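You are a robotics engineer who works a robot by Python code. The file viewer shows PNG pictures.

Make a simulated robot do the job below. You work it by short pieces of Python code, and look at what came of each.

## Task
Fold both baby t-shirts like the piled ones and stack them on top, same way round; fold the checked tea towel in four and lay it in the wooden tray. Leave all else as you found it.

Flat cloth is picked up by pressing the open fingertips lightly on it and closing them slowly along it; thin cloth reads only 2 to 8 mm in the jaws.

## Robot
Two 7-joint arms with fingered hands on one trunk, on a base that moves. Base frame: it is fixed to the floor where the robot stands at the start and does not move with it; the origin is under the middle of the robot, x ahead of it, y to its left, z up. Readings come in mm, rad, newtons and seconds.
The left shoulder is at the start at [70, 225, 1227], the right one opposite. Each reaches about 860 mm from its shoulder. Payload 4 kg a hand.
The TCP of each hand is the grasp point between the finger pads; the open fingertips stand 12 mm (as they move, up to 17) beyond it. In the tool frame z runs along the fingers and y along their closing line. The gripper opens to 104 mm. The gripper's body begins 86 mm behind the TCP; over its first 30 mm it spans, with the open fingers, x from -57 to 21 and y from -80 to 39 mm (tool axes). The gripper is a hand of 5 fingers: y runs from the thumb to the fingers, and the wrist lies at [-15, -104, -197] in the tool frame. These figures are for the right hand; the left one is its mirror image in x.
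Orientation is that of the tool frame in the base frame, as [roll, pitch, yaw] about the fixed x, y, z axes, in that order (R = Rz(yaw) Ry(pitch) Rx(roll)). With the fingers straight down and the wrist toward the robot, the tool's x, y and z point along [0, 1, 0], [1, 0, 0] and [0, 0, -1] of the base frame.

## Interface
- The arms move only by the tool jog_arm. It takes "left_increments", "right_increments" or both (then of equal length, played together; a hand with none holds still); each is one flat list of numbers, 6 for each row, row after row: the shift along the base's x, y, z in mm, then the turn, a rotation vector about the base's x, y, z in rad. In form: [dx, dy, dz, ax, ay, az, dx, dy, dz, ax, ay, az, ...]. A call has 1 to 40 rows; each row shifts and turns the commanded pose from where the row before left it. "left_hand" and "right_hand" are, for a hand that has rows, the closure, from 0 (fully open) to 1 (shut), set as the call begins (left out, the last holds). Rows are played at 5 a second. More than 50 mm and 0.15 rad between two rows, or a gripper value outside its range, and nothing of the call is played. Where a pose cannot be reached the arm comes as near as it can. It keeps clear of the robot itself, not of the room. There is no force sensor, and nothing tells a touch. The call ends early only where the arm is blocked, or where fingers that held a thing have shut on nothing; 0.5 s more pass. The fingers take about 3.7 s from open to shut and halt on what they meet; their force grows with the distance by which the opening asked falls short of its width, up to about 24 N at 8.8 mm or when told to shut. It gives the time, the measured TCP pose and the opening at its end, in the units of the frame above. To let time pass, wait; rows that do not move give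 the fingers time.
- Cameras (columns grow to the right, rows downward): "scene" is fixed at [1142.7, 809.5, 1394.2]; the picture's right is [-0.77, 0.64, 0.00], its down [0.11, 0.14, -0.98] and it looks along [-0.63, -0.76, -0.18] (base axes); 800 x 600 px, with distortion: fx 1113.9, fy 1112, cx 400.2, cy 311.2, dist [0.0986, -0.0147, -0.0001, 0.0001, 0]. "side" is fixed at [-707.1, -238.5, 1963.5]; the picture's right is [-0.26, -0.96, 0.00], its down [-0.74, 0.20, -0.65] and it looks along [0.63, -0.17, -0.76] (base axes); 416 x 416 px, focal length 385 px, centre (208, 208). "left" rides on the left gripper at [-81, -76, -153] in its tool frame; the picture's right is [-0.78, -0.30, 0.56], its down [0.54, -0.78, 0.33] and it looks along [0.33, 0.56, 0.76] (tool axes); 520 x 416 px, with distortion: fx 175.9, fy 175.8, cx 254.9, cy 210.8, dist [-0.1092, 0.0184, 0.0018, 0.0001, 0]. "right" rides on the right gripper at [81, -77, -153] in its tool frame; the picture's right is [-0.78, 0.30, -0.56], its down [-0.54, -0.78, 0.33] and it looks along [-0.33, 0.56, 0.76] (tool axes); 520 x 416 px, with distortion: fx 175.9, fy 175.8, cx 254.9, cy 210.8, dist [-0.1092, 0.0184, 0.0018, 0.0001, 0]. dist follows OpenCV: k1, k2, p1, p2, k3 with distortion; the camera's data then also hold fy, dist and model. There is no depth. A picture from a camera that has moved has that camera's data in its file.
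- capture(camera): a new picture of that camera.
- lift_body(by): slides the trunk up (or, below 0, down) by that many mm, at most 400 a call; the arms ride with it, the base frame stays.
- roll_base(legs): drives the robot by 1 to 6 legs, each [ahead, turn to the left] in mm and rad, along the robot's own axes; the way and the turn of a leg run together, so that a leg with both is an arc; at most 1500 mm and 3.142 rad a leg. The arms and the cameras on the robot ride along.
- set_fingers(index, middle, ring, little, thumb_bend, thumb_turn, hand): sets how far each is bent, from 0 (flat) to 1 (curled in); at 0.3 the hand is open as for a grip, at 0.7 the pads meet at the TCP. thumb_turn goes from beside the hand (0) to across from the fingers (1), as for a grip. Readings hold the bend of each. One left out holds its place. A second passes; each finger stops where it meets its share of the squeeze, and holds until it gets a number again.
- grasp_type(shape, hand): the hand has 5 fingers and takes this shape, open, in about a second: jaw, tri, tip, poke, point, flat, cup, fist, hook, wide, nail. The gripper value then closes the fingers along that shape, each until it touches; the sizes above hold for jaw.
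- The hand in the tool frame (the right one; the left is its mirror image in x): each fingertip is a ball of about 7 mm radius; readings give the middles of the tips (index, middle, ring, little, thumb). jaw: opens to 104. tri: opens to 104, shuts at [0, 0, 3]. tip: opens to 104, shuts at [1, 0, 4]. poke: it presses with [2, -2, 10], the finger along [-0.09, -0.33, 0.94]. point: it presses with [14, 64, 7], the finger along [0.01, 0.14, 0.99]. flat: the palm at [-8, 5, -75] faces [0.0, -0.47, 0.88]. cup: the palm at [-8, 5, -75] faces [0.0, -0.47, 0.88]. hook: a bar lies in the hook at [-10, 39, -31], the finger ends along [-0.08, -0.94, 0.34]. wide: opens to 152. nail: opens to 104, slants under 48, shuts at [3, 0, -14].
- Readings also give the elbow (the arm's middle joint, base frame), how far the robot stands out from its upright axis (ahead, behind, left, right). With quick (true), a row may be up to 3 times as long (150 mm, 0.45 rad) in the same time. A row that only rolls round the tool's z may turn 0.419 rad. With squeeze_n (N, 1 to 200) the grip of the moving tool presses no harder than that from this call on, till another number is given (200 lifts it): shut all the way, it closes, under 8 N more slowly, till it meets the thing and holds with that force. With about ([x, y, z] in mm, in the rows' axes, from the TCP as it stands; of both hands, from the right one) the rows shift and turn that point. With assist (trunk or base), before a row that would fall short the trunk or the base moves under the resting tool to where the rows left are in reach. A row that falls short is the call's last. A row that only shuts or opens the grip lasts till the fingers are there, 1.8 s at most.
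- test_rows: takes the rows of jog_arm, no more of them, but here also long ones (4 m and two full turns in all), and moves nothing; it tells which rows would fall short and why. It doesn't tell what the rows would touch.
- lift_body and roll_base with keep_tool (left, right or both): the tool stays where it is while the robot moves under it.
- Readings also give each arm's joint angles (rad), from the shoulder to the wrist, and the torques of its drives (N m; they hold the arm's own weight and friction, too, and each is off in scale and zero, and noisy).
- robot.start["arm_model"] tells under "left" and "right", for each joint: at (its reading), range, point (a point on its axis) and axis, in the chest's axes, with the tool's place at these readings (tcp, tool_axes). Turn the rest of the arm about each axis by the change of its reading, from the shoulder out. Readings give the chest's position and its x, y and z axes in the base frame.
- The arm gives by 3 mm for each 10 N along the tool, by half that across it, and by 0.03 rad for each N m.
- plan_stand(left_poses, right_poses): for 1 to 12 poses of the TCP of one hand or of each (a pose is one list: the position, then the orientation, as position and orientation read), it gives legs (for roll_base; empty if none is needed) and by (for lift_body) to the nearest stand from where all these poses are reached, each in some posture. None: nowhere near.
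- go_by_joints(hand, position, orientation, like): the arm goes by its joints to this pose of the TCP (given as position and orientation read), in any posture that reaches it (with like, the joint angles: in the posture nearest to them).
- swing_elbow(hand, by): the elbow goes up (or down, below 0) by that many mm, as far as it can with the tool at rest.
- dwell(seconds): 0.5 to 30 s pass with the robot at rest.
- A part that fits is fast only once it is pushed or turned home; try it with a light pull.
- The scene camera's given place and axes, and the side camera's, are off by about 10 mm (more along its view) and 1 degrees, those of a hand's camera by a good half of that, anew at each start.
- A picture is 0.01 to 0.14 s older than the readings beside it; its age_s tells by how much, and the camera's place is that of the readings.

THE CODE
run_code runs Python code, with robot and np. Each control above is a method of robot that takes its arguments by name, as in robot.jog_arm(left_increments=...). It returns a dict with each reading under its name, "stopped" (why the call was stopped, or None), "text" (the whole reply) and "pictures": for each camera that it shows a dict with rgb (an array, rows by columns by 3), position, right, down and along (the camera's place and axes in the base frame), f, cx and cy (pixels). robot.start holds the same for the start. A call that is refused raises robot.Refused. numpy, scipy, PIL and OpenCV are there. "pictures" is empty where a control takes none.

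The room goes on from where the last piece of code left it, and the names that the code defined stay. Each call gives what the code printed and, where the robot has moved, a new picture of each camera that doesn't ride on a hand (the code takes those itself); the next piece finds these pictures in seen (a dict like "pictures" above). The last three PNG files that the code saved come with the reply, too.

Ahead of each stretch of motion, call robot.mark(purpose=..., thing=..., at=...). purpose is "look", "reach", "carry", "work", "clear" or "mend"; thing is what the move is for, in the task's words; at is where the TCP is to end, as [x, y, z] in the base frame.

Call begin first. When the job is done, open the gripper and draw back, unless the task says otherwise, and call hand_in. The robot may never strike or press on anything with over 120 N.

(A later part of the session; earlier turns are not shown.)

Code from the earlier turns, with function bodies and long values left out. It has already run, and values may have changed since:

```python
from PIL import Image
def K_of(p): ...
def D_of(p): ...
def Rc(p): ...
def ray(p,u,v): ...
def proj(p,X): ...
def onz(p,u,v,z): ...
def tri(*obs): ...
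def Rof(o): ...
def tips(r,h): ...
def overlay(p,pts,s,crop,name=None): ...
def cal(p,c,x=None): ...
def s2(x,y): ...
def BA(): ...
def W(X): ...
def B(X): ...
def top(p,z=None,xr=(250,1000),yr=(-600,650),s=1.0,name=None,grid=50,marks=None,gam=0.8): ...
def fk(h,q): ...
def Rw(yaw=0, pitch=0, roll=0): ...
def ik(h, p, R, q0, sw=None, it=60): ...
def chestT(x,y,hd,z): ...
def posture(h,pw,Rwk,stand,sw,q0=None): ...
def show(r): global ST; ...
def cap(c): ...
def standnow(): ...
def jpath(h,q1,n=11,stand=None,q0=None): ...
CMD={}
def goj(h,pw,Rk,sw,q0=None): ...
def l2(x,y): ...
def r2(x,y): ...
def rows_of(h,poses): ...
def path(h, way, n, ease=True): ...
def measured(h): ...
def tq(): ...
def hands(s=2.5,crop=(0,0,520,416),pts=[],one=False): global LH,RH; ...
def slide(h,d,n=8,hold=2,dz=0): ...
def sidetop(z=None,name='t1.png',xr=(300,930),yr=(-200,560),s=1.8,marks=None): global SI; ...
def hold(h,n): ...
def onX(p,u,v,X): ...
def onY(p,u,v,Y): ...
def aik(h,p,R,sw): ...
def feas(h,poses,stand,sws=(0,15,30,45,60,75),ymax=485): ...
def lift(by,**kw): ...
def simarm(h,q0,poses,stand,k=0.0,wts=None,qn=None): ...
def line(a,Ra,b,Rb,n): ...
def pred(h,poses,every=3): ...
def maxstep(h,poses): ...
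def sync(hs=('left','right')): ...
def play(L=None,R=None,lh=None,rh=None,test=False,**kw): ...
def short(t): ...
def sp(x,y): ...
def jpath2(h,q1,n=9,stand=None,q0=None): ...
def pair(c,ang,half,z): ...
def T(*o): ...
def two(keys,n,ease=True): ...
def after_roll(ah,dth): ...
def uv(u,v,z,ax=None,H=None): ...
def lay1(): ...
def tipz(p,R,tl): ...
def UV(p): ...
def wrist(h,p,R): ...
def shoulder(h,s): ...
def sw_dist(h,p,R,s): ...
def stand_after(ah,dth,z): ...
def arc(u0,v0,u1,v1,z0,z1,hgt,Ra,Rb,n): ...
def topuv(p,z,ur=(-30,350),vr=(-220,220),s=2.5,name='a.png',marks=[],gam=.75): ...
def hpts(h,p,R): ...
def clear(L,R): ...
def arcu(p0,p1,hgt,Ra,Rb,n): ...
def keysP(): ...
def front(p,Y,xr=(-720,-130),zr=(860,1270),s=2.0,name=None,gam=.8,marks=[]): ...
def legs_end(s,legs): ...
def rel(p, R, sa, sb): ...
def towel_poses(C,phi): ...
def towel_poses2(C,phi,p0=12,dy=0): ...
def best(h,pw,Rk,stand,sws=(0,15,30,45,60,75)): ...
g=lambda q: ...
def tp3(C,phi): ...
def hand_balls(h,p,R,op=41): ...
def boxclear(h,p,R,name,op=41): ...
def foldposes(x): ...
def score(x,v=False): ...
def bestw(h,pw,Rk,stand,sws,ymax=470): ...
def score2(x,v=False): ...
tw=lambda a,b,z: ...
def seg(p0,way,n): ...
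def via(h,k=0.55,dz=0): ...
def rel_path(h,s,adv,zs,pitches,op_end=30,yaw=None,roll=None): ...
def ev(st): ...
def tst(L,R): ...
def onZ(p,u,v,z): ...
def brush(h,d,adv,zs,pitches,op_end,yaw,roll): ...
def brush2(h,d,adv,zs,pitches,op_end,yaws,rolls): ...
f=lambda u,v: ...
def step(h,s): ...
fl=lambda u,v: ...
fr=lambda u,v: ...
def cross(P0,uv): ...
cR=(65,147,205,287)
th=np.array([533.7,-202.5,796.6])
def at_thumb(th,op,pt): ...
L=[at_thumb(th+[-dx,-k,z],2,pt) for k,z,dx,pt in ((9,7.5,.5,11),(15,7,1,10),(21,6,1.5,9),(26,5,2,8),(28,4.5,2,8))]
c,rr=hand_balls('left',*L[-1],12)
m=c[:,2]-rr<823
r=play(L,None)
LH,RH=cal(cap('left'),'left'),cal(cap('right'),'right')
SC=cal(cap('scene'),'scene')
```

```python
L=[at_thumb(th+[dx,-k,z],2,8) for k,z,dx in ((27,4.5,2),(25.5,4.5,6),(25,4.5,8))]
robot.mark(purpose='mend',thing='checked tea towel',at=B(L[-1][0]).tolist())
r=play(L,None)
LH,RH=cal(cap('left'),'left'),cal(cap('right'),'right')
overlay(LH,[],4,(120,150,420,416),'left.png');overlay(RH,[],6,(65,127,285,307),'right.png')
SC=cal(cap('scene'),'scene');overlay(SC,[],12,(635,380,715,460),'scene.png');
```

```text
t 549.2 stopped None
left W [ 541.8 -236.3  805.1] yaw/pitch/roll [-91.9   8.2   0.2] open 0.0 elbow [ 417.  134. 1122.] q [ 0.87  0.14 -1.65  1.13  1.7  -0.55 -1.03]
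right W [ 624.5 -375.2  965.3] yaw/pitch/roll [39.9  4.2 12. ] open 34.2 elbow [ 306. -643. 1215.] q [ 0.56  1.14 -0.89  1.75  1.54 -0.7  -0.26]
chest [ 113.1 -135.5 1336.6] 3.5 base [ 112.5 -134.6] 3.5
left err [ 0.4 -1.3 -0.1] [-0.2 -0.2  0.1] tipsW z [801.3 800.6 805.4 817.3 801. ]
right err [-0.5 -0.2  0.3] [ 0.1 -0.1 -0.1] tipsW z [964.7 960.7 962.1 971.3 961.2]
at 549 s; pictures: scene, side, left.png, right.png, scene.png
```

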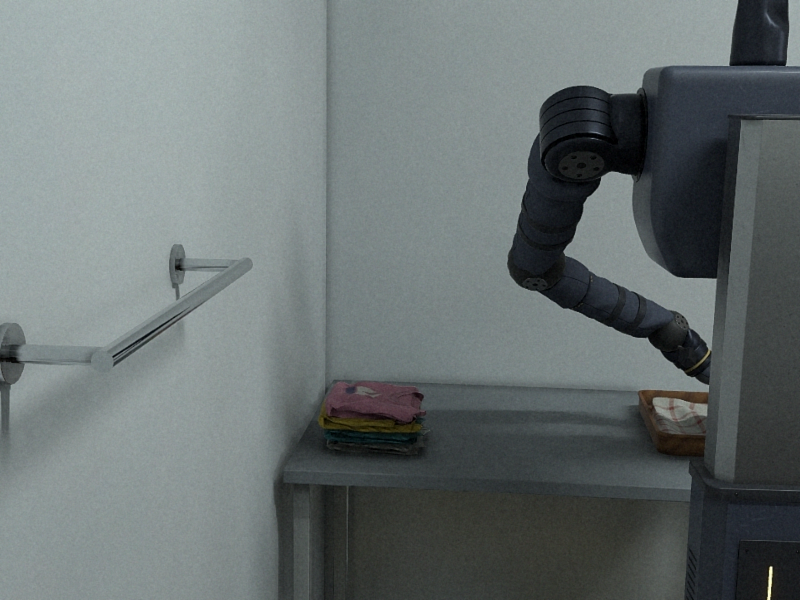

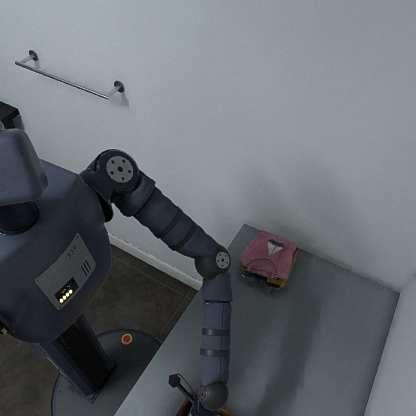

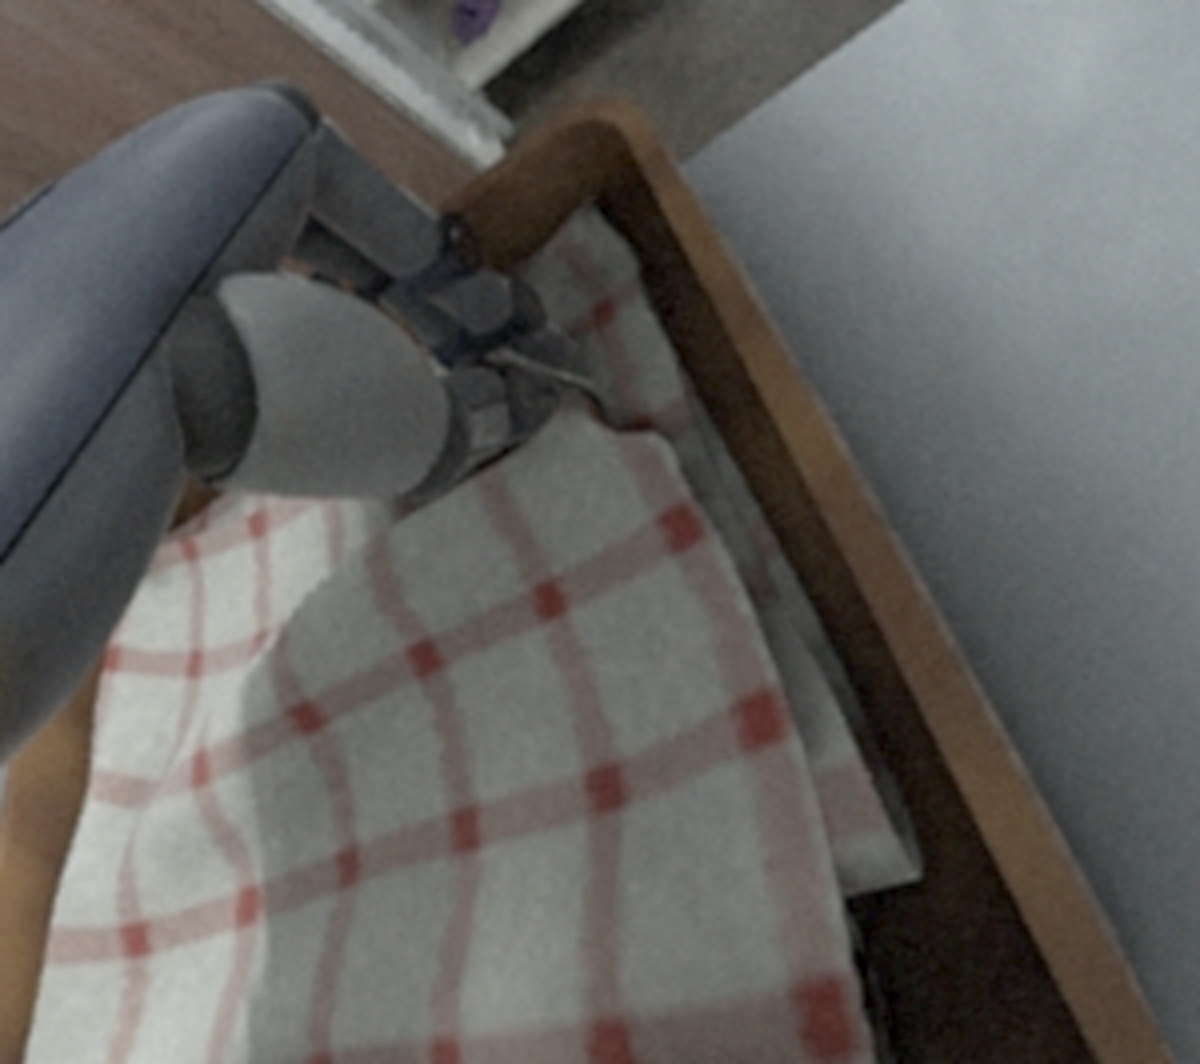

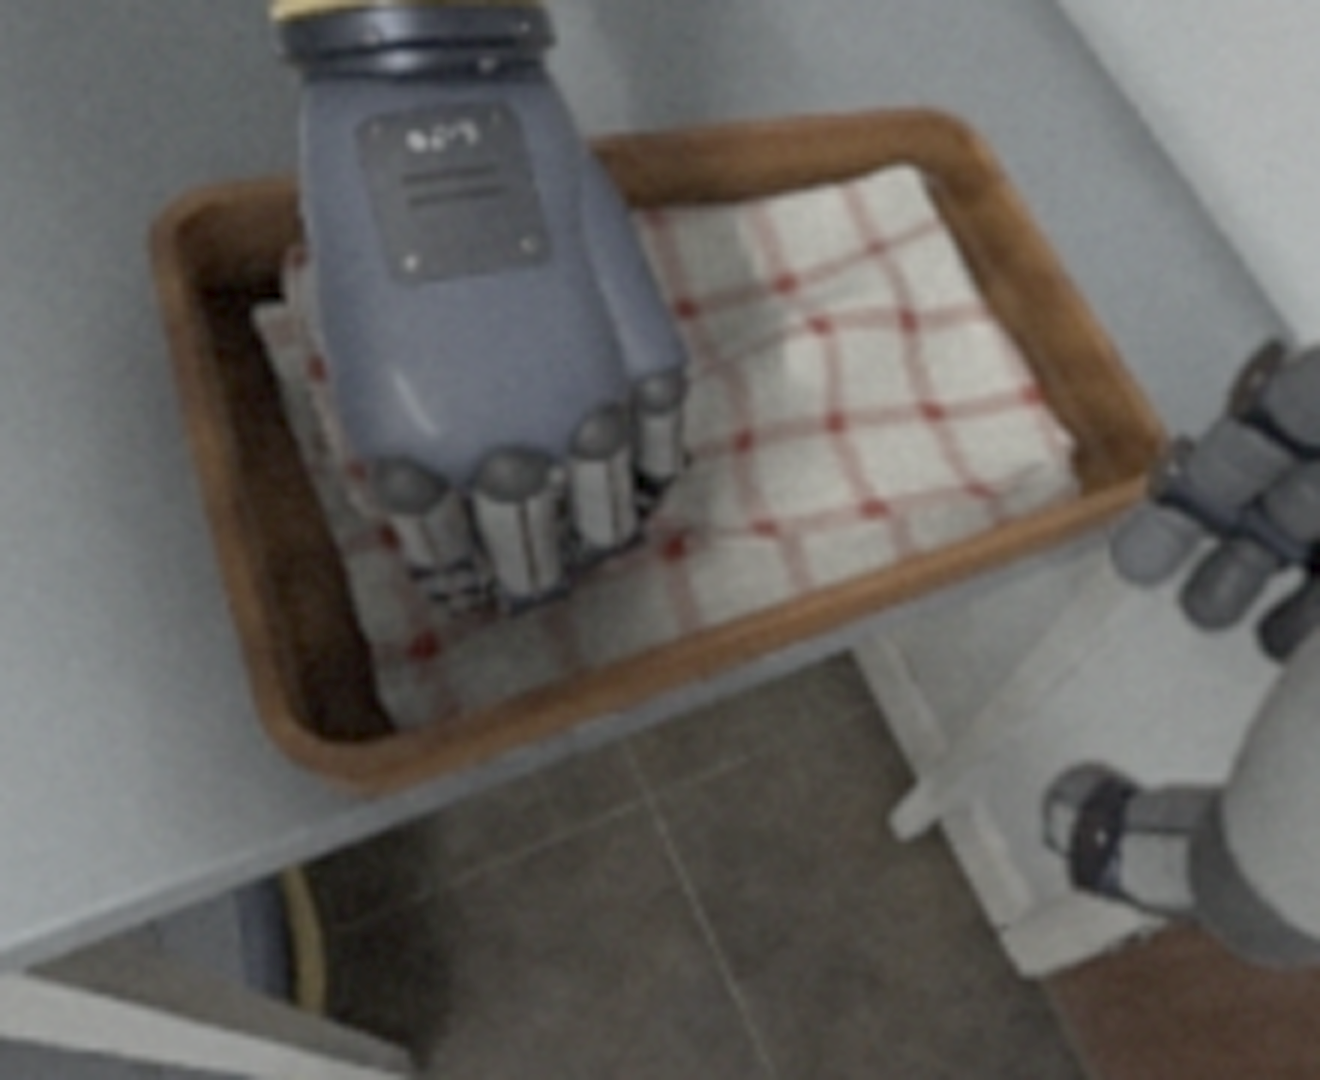

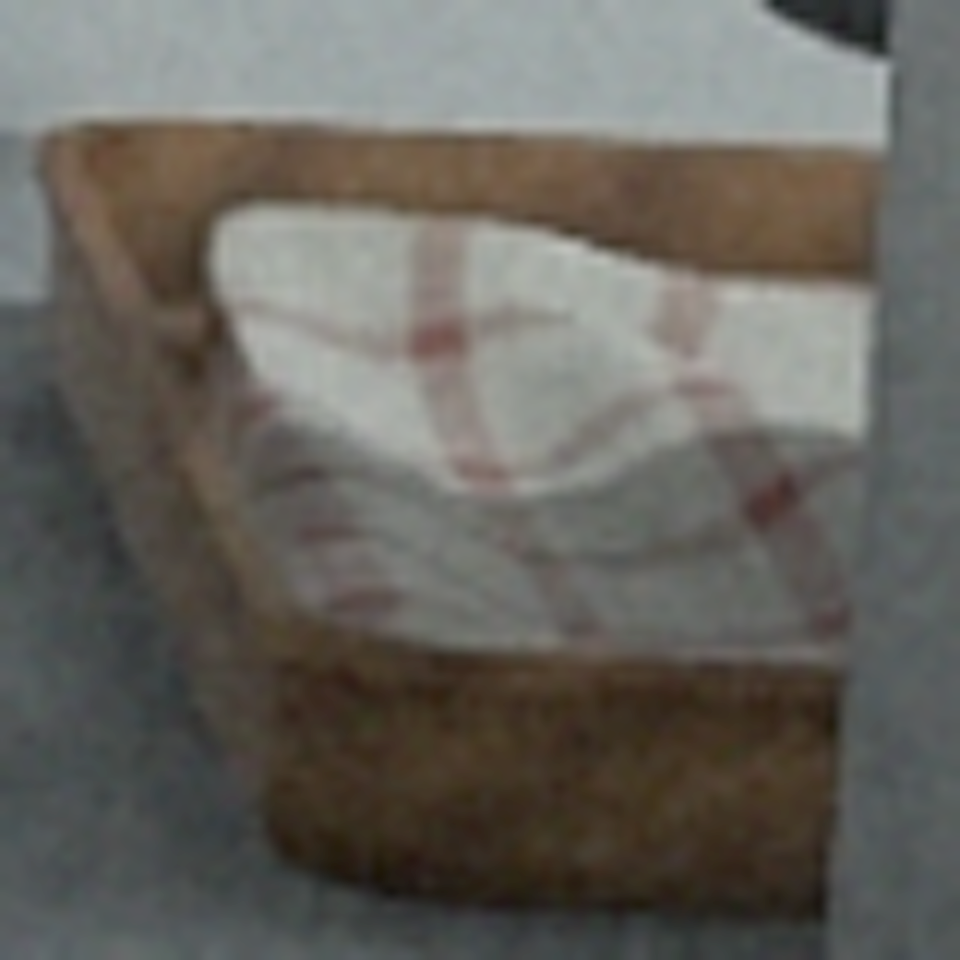

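```python
p0,R0=CMD['left']
robot.mark(purpose='clear',thing='checked tea towel',at=B(np.array([560,-190,930.])).tolist())
L=[(p0,R0)]*3
r=play(L,None,lh=0.85)
show(r)
L=path('left',[(p0+[0,1,25],R0),(p0+[2,8,70],R0)],6)
r=play(L,None);show(r)
hands()
top(RH,800,(460,800),(-310,-60),3,'t.png');
```

```text
t 550.9 stopped None
left W [ 542.  -236.2  805. ] yaw/pitch/roll [-91.9   8.2   0.2] open 12.6 elbow [ 418.  134. 1123.] q [ 0.87  0.14 -1.65  1.13  1.7  -0.55 -1.03]
right W [ 624.6 -375.3  965.3] yaw/pitch/roll [39.9  4.2 12. ] open 34.2 elbow [ 306. -643. 1215.] q [ 0.56  1.14 -0.89  1.75  1.54 -0.7  -0.26]
chest [ 113.1 -135.4 1336.6] 3.5 base [ 112.5 -134.6] 3.5
left err [ 0.5 -1.2 -0.2] [-0.2 -0.2  0.1] tipsW z [803.1 803.1 807.5 819.4 799.4]
right err [-0.4 -0.3  0.3] [ 0.1 -0.1 -0.1] tipsW z [964.7 960.7 962.1 971.3 961.2]
t 550.9 stopped None
left W [ 542.  -236.2  805. ] yaw/pitch/roll [-91.9   8.2   0.2] open 12.6 elbow [ 418.  134. 1123.] q [ 0.87  0.14 -1.65  1.13  1.7  -0.55 -1.03]
right W [ 624.6 -375.3  965.3] yaw/pitch/roll [39.9  4.2 12. ] open 34.2 elbow [ 306. -643. 1215.] q [ 0.56  1.14 -0.89  1.75  1.54 -0.7  -0.26]
chest [ 113.1 -135.4 1336.6] 3.5 base [ 112.5 -134.6] 3.5
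t 552.6 stopped None
left W [ 543.4 -227.9  874.7] yaw/pitch/roll [-92.    8.2   0.3] open 14.1 elbow [ 441.  168. 1165.] q [ 1.02  0.23 -1.7   1.38  1.61 -0.56 -0.76]
right W [ 624.5 -375.2  965.3] yaw/pitch/roll [39.9  4.2 12. ] open 34.2 elbow [ 306. -643. 1215.] q [ 0.56  1.14 -0.89  1.75  1.54 -0.7  -0.26]
chest [ 113.1 -135.4 1336.7] 3.5 base [ 112.5 -134.6] 3.5
left err [-0.1 -0.9 -0.5] [-0.2 -0.3  0. ] tipsW z [872.8 872.9 877.3 889.1 869.1]
right err [-0.5 -0.2  0.3] [ 0.1 -0.1 -0.1] tipsW z [964.7 960.7 962.1 971.3 961.2]
t 552.6 stopped None
left W [ 543.4 -227.9  874.7] yaw/pitch/roll [-92.    8.2   0.3] open 14.1 elbow [ 441.  168. 1165.] q [ 1.02  0.23 -1.7   1.38  1.61 -0.56 -0.76]
right W [ 624.5 -375.2  965.3] yaw/pitch/roll [39.9  4.2 12. ] open 34.2 elbow [ 306. -643. 1215.] q [ 0.56  1.14 -0.89  1.75  1.54 -0.7  -0.26]
chest [ 113.1 -135.4 1336.7] 3.5 base [ 112.5 -134.6] 3.5
at 553 s; pictures: scene, side, left.png, right.png, t.png
```

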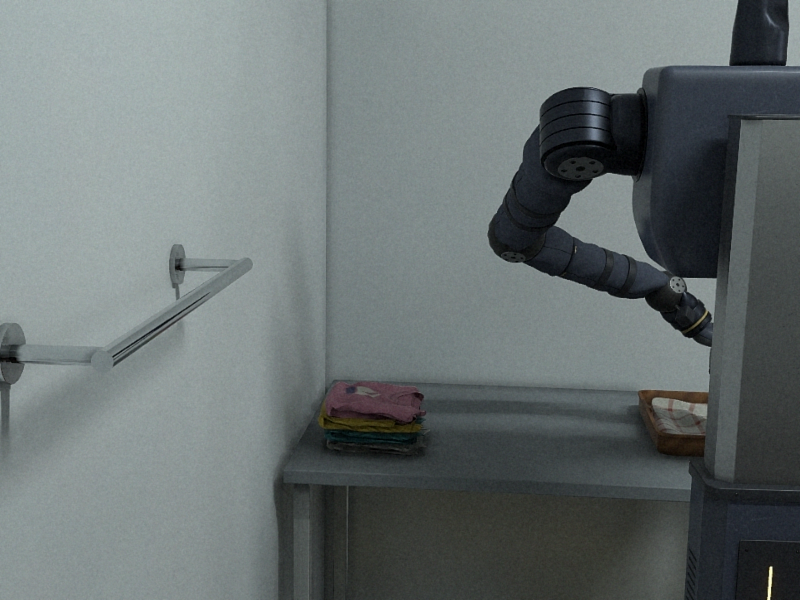

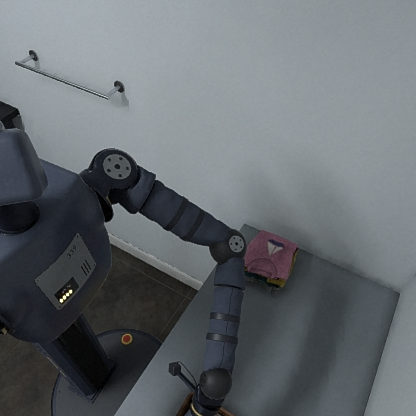

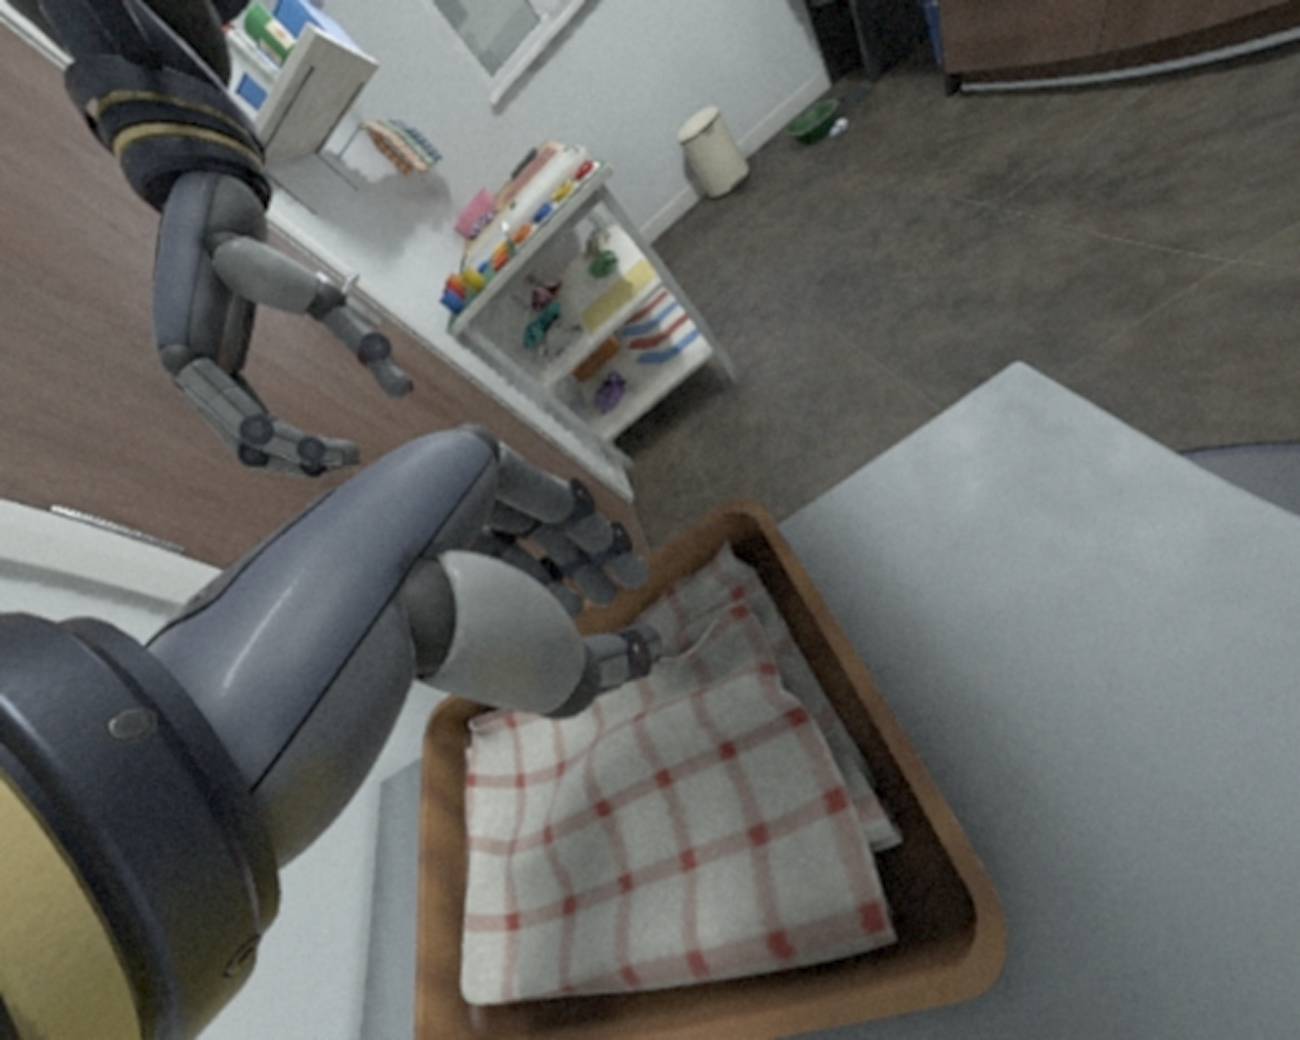

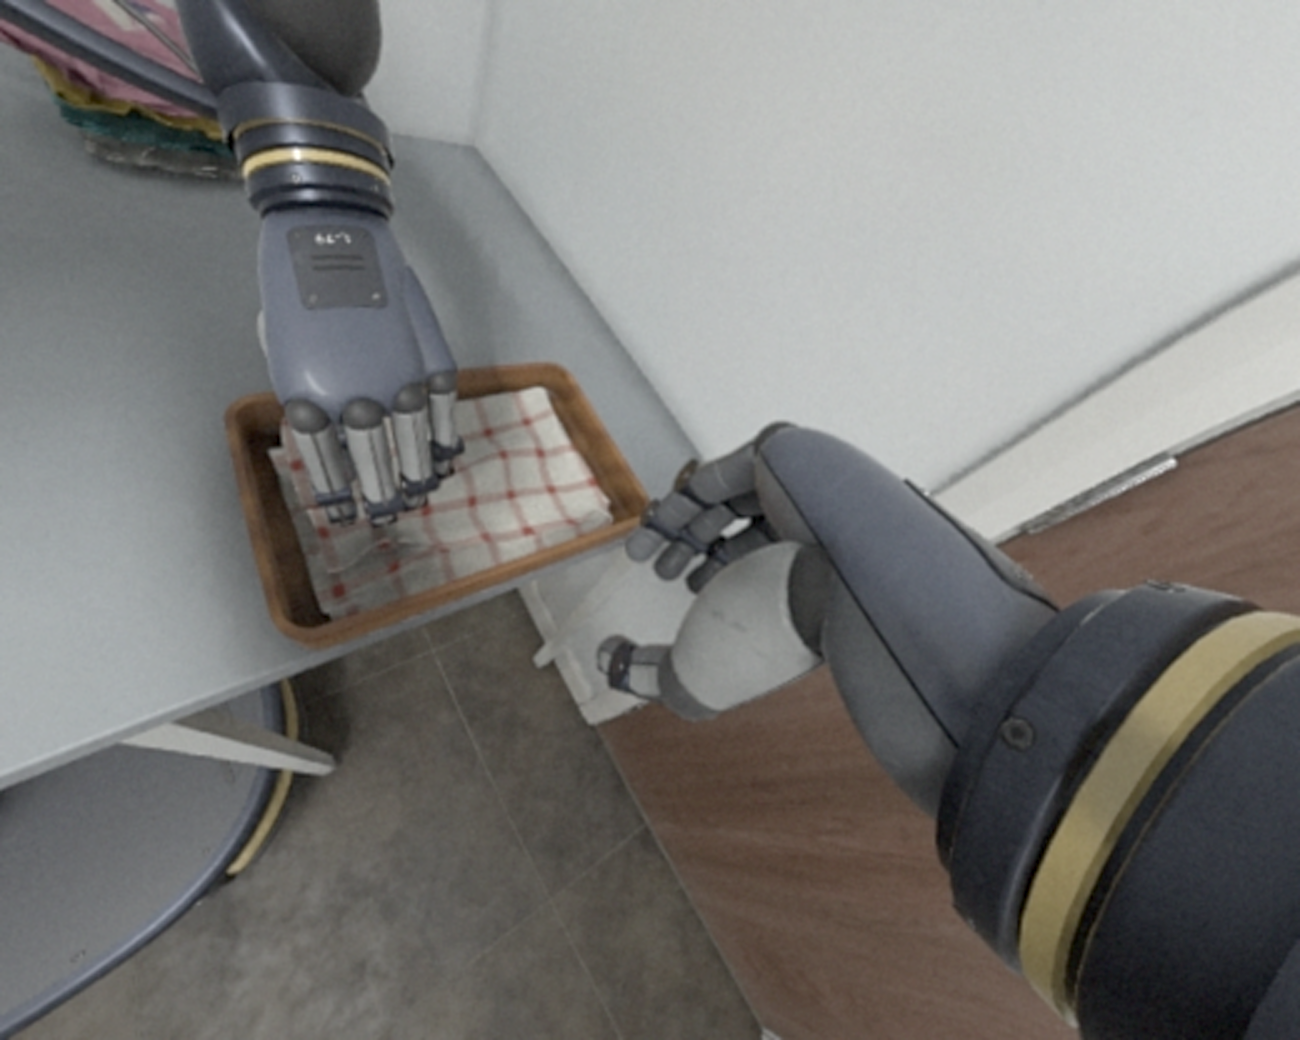

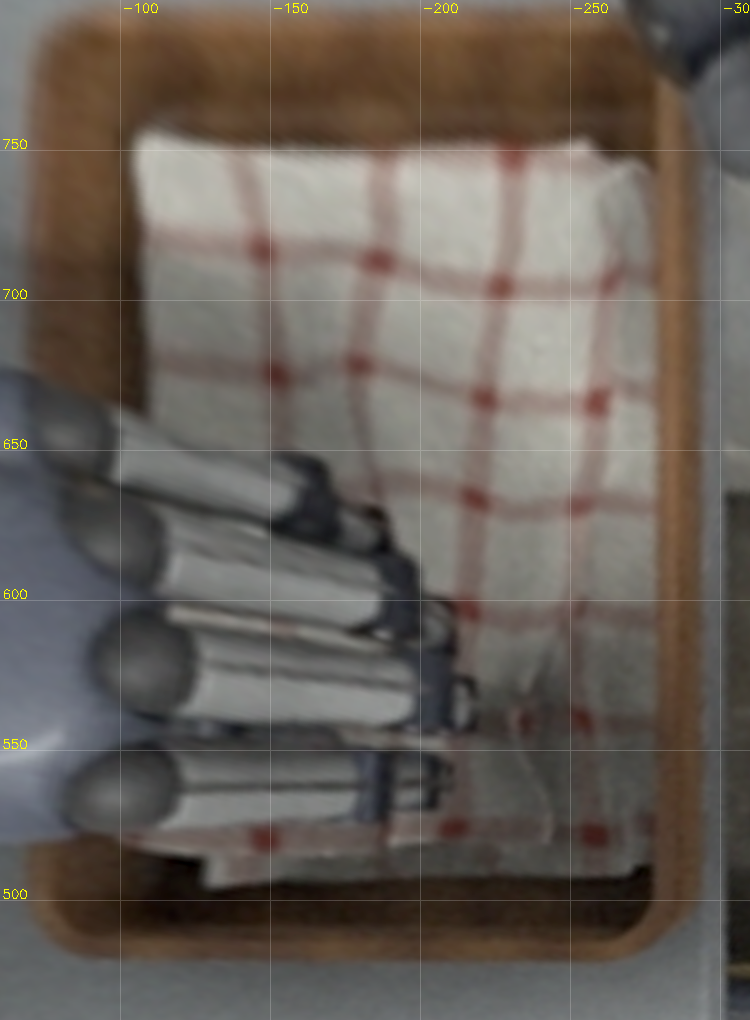

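```python
p0,R0=CMD['left']
L=path('left',[((560,-190,925),Rw(-75,6,0)),((590,-110,975),Rw(-35,4,0))],12)
R=[CMD['right']]*len(L)
print(maxstep('left',L),tst(L,R),clear(L,R))
```

```text
(np.float64(18.0), np.float64(0.103)) every row is in reach
 [ 99. 103. 110. 116. 124. 134. 145. 157. 169. 180. 188. 195.]
at 553 s; pictures: scene, side
```

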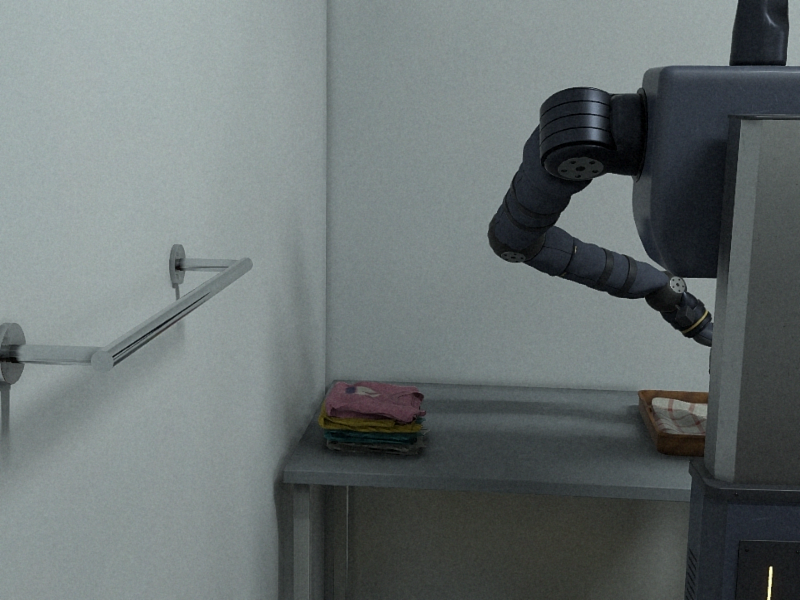

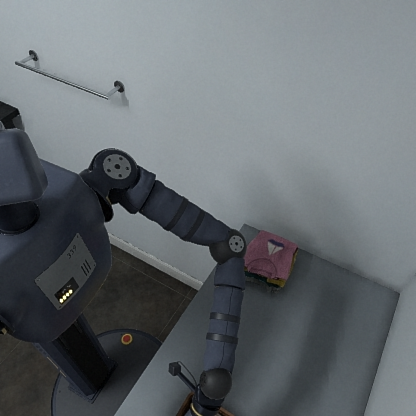

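```python
def avg(cam,n=6):
    ps=[cap(cam) for _ in range(n)]
    p=dict(ps[0]);p['rgb']=np.mean([np.asarray(q['rgb'],float) for q in ps],0).astype(np.uint8)
    return cal(p,cam)
LH,RH=avg('left'),avg('right')
Image.fromarray(overlay(LH,[],6,(180,195,380,410))).save('left.png')
Image.fromarray(overlay(RH,[],7,(85,140,265,265))).save('right.png')
top(LH,800,(460,800),(-310,-60),3,'t.png');
print(W(np.array(LH['position'])),W(np.array(RH['position'])))
```

```text
[ 466.588 -131.558 1005.897] [ 526.483 -398.426 1121.647]
at 553 s; pictures: left.png, right.png, t.png
```

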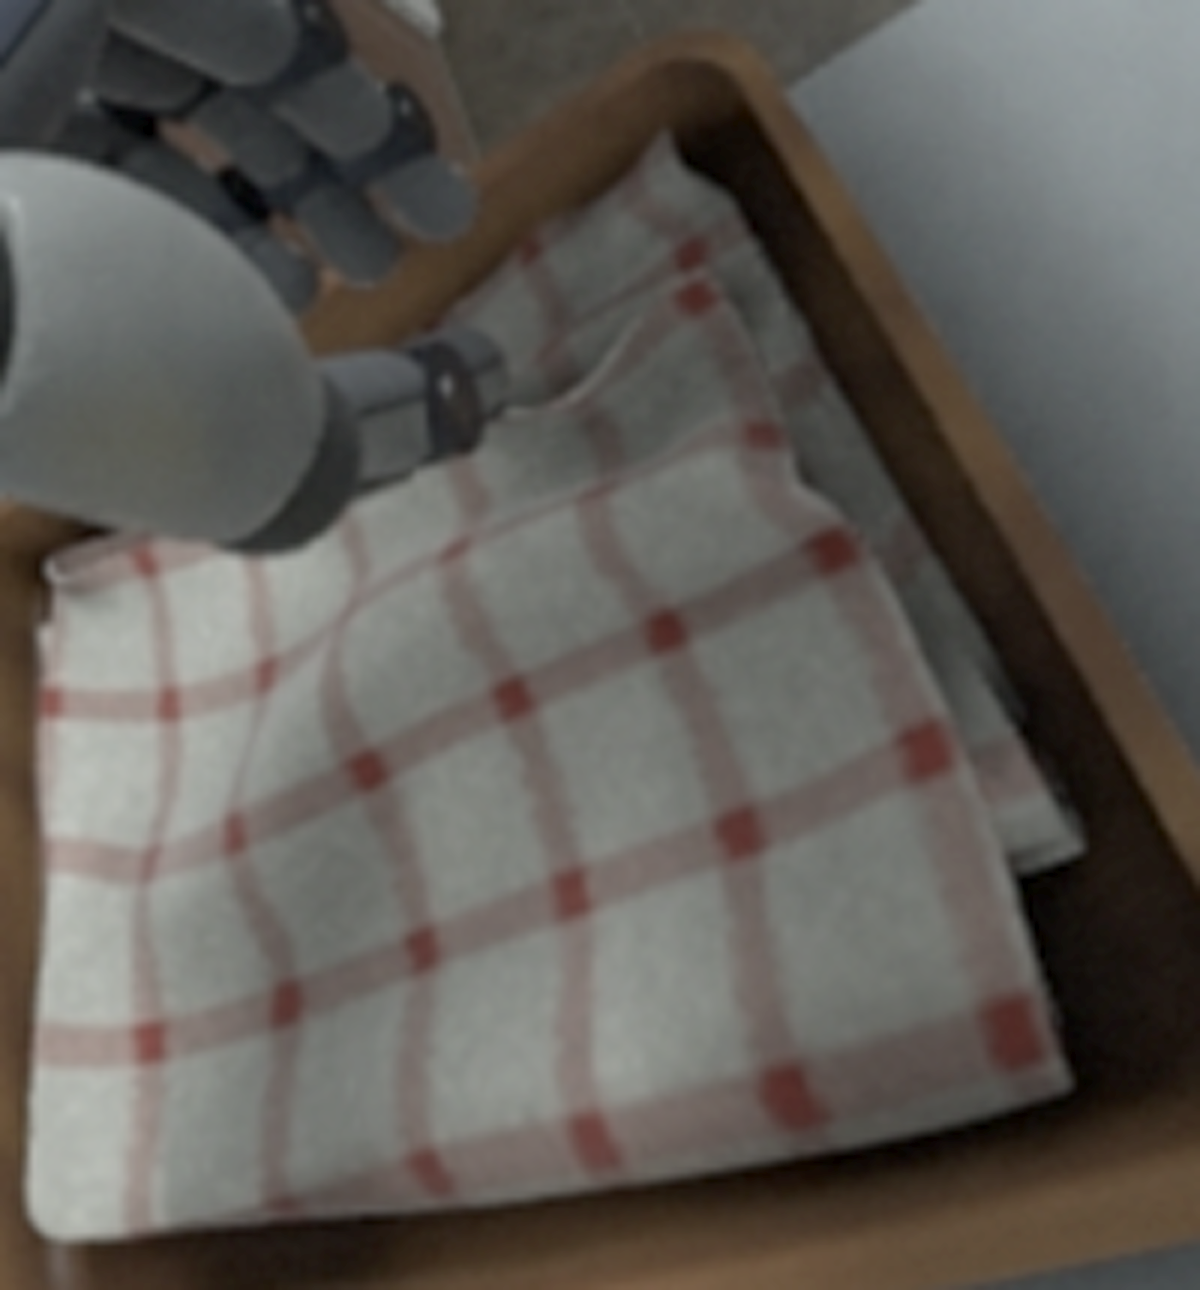

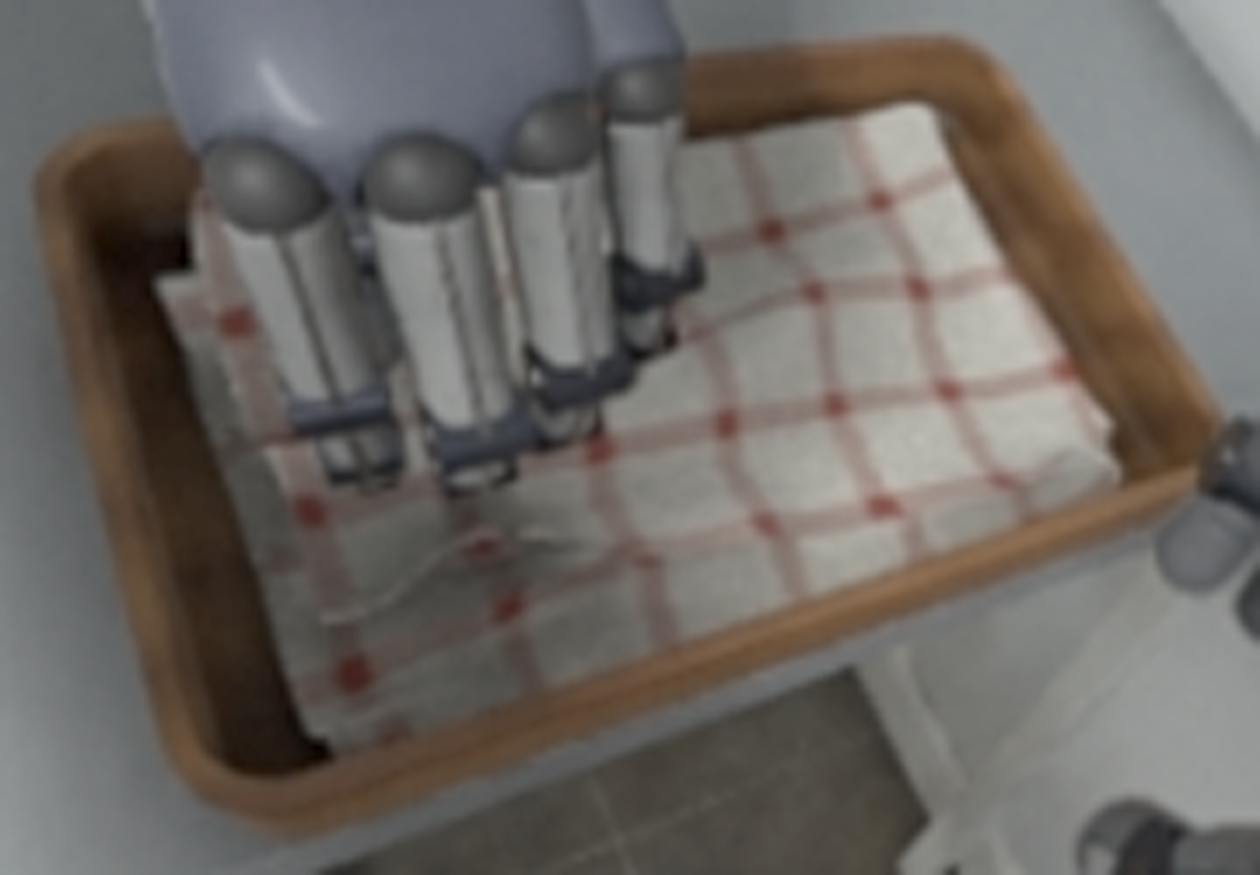

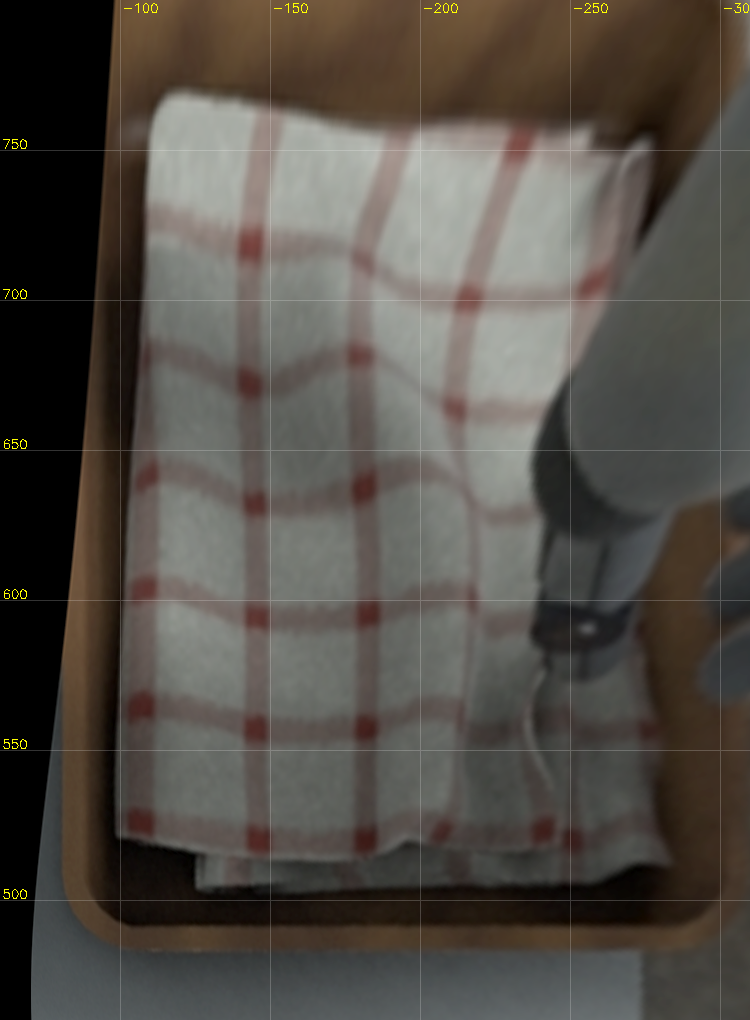

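```python
Image.fromarray(overlay(LH,[],14,(250,225,330,300))).save('left.png')
Image.fromarray(overlay(RH,[],14,(115,195,195,255))).save('right.png')
l=lambda x,y:(LH,180+x/6,195+y/6); rr=lambda x,y:(RH,85+x/7,140+y/7)
for nm,a,b in [('edge x',l(585,402),rr(485,533)),('corner',l(708,278),rr(323,622)),('c4 hem',l(762,433),rr(312,510)),('l3 cross',l(690,255),rr(352,675)),('c2 hem',l(925,752),rr(236,322)),('c4 r3',l(455,550),rr(600,448)),('c4 r5',l(265,672),rr(835,403)),('c3 r5',l(235,833),rr(813,292)),('c4 r6',l(168,703),rr(945,388)),('c2 r5',l(285,1003),rr(772,230))]:
    print(nm,T(a,b))
```

```text
edge x (array([ 559.7, -232.6,  798.3]), [2.5, 2.5])
corner (array([ 519. , -243.1,  799. ]), [0.4, 0.4])
c4 hem (array([ 524.5, -208.9,  794.1]), [0.5, 0.5])
l3 cross (array([ 521.9, -255.2,  790.8]), [0.3, 0.3])
c2 hem (array([ 521. , -145.8,  795.6]), [0.2, 0.2])
c4 r3 (array([ 598.4, -216.4,  800.4]), [0.7, 0.7])
c4 r5 (array([ 673.1, -215.7,  788.9]), [0.5, 0.5])
c3 r5 (array([ 679.6, -179.6,  799.6]), [0.9, 0.9])
c4 r6 (array([ 711.4, -220.4,  788.6]), [0.8, 0.8])
c2 r5 (array([ 681.9, -143.5,  788.5]), [1.0, 1.0])
at 553 s; pictures: left.png, right.png
```

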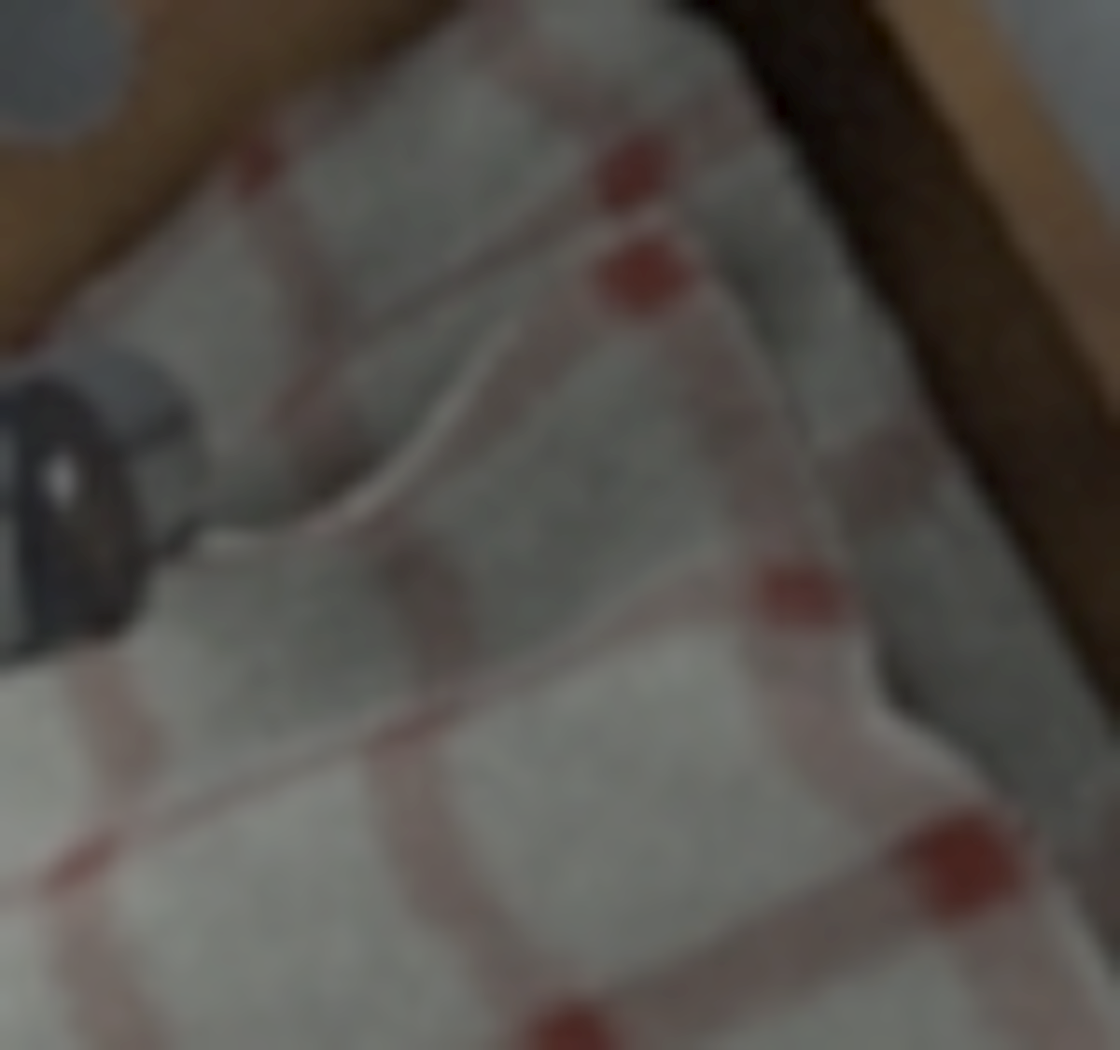

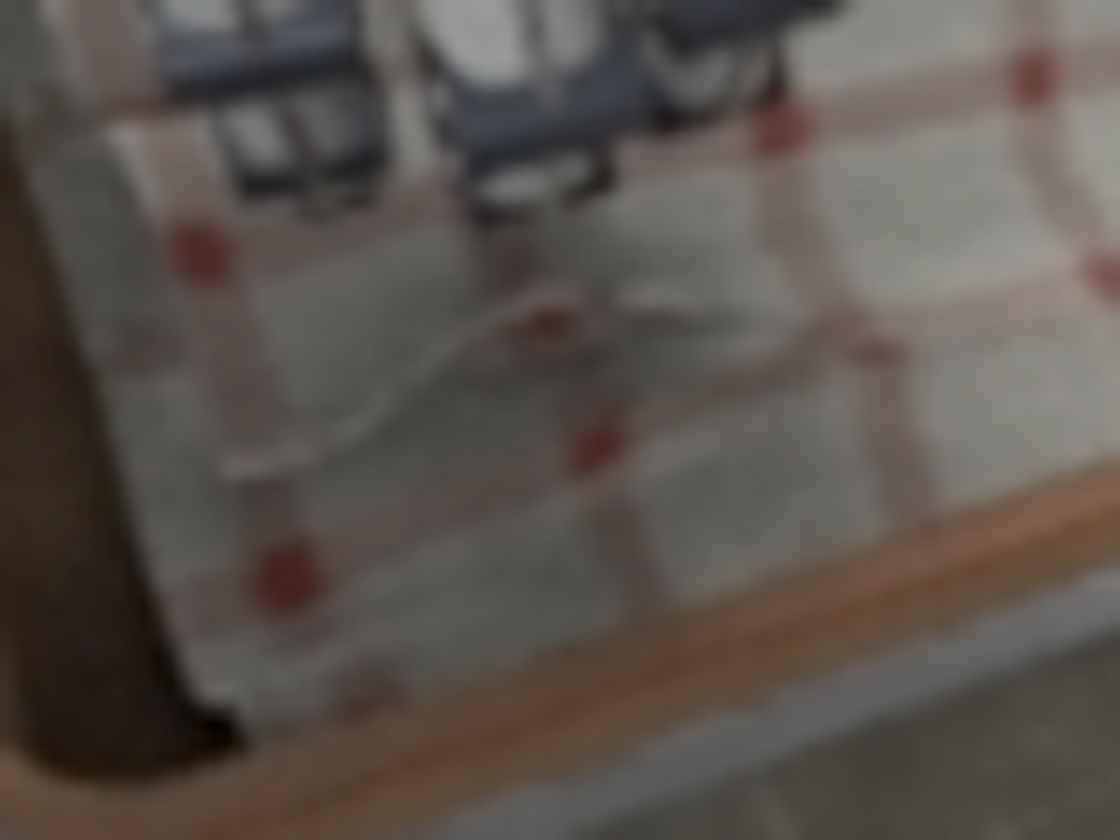

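```python
th=np.array([552.,-215.,797.0])
pA,RA=at_thumb(th,20,8);print(pA)
robot.mark(purpose='mend',thing='checked tea towel',at=B(pA).tolist())
L=path('left',[(pA+[0,0,25],RA),(pA,RA)],7)
print(maxstep('left',L))
c,rr_=hand_balls('left',pA,RA,20);print(np.round(np.c_[c,rr_],0)[:12])
r=play(L,None,lh=1-20/104);show(r)
print(W(tips(r,'left')).round(1))
LH,RH=avg('left'),avg('right')
Image.fromarray(overlay(LH,[],7,(200,170,370,330))).save('left.png')
Image.fromarray(overlay(RH,[],8,(95,150,225,265))).save('right.png')
```

```text
[ 551.427 -231.407  802.337]
(np.float64(13.0), np.float64(0.0))
[[ 545. -248.  802.    7.]
 [ 562. -249.  801.    7.]
 [ 579. -249.  805.    7.]
 [ 594. -248.  821.    7.]
 [ 544. -264.  811.    8.]
 [ 561. -265.  810.    8.]
 [ 578. -264.  814.    8.]
 [ 594. -254.  834.    8.]
 [ 544. -274.  842.    9.]
 [ 561. -275.  842.    9.]
 [ 578. -274.  845.    9.]
 [ 593. -262.  855.    9.]]
t 554.2 stopped None
left W [ 551.7 -232.3  802.9] yaw/pitch/roll [-91.9   8.2  -0.1] open 18.1 elbow [ 418.  130. 1123.] q [ 0.87  0.13 -1.64  1.08  1.75 -0.57 -1.09]
right W [ 624.5 -375.2  965.4] yaw/pitch/roll [39.9  4.2 12. ] open 34.2 elbow [ 306. -643. 1215.] q [ 0.56  1.14 -0.89  1.75  1.54 -0.7  -0.26]
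chest [ 113.1 -135.5 1336.5] 3.5 base [ 112.5 -134.6] 3.5
left err [ 0.3 -0.9  0.6] [-0.2  0.1  0.1] tipsW z [801.2 802.1 805.1 817.2 797.3]
right err [-0.5 -0.2  0.4] [ 0.1 -0.1 -0.1] tipsW z [964.8 960.8 962.2 971.4 961.3]
t 554.2 stopped None
left W [ 551.7 -232.3  802.9] yaw/pitch/roll [-91.9   8.2  -0.1] open 18.1 elbow [ 418.  130. 1123.] q [ 0.87  0.13 -1.64  1.08  1.75 -0.57 -1.09]
right W [ 624.5 -375.2  965.4] yaw/pitch/roll [39.9  4.2 12. ] open 34.2 elbow [ 306. -643. 1215.] q [ 0.56  1.14 -0.89  1.75  1.54 -0.7  -0.26]
chest [ 113.1 -135.5 1336.5] 3.5 base [ 112.5 -134.6] 3.5
[[ 544.8 -249.9  801.2]
 [ 561.6 -250.   802.1]
 [ 578.8 -251.1  805.1]
 [ 593.6 -251.6  817.2]
 [ 551.4 -215.1  797.3]]
at 554 s; pictures: scene, side, left.png, right.png
```

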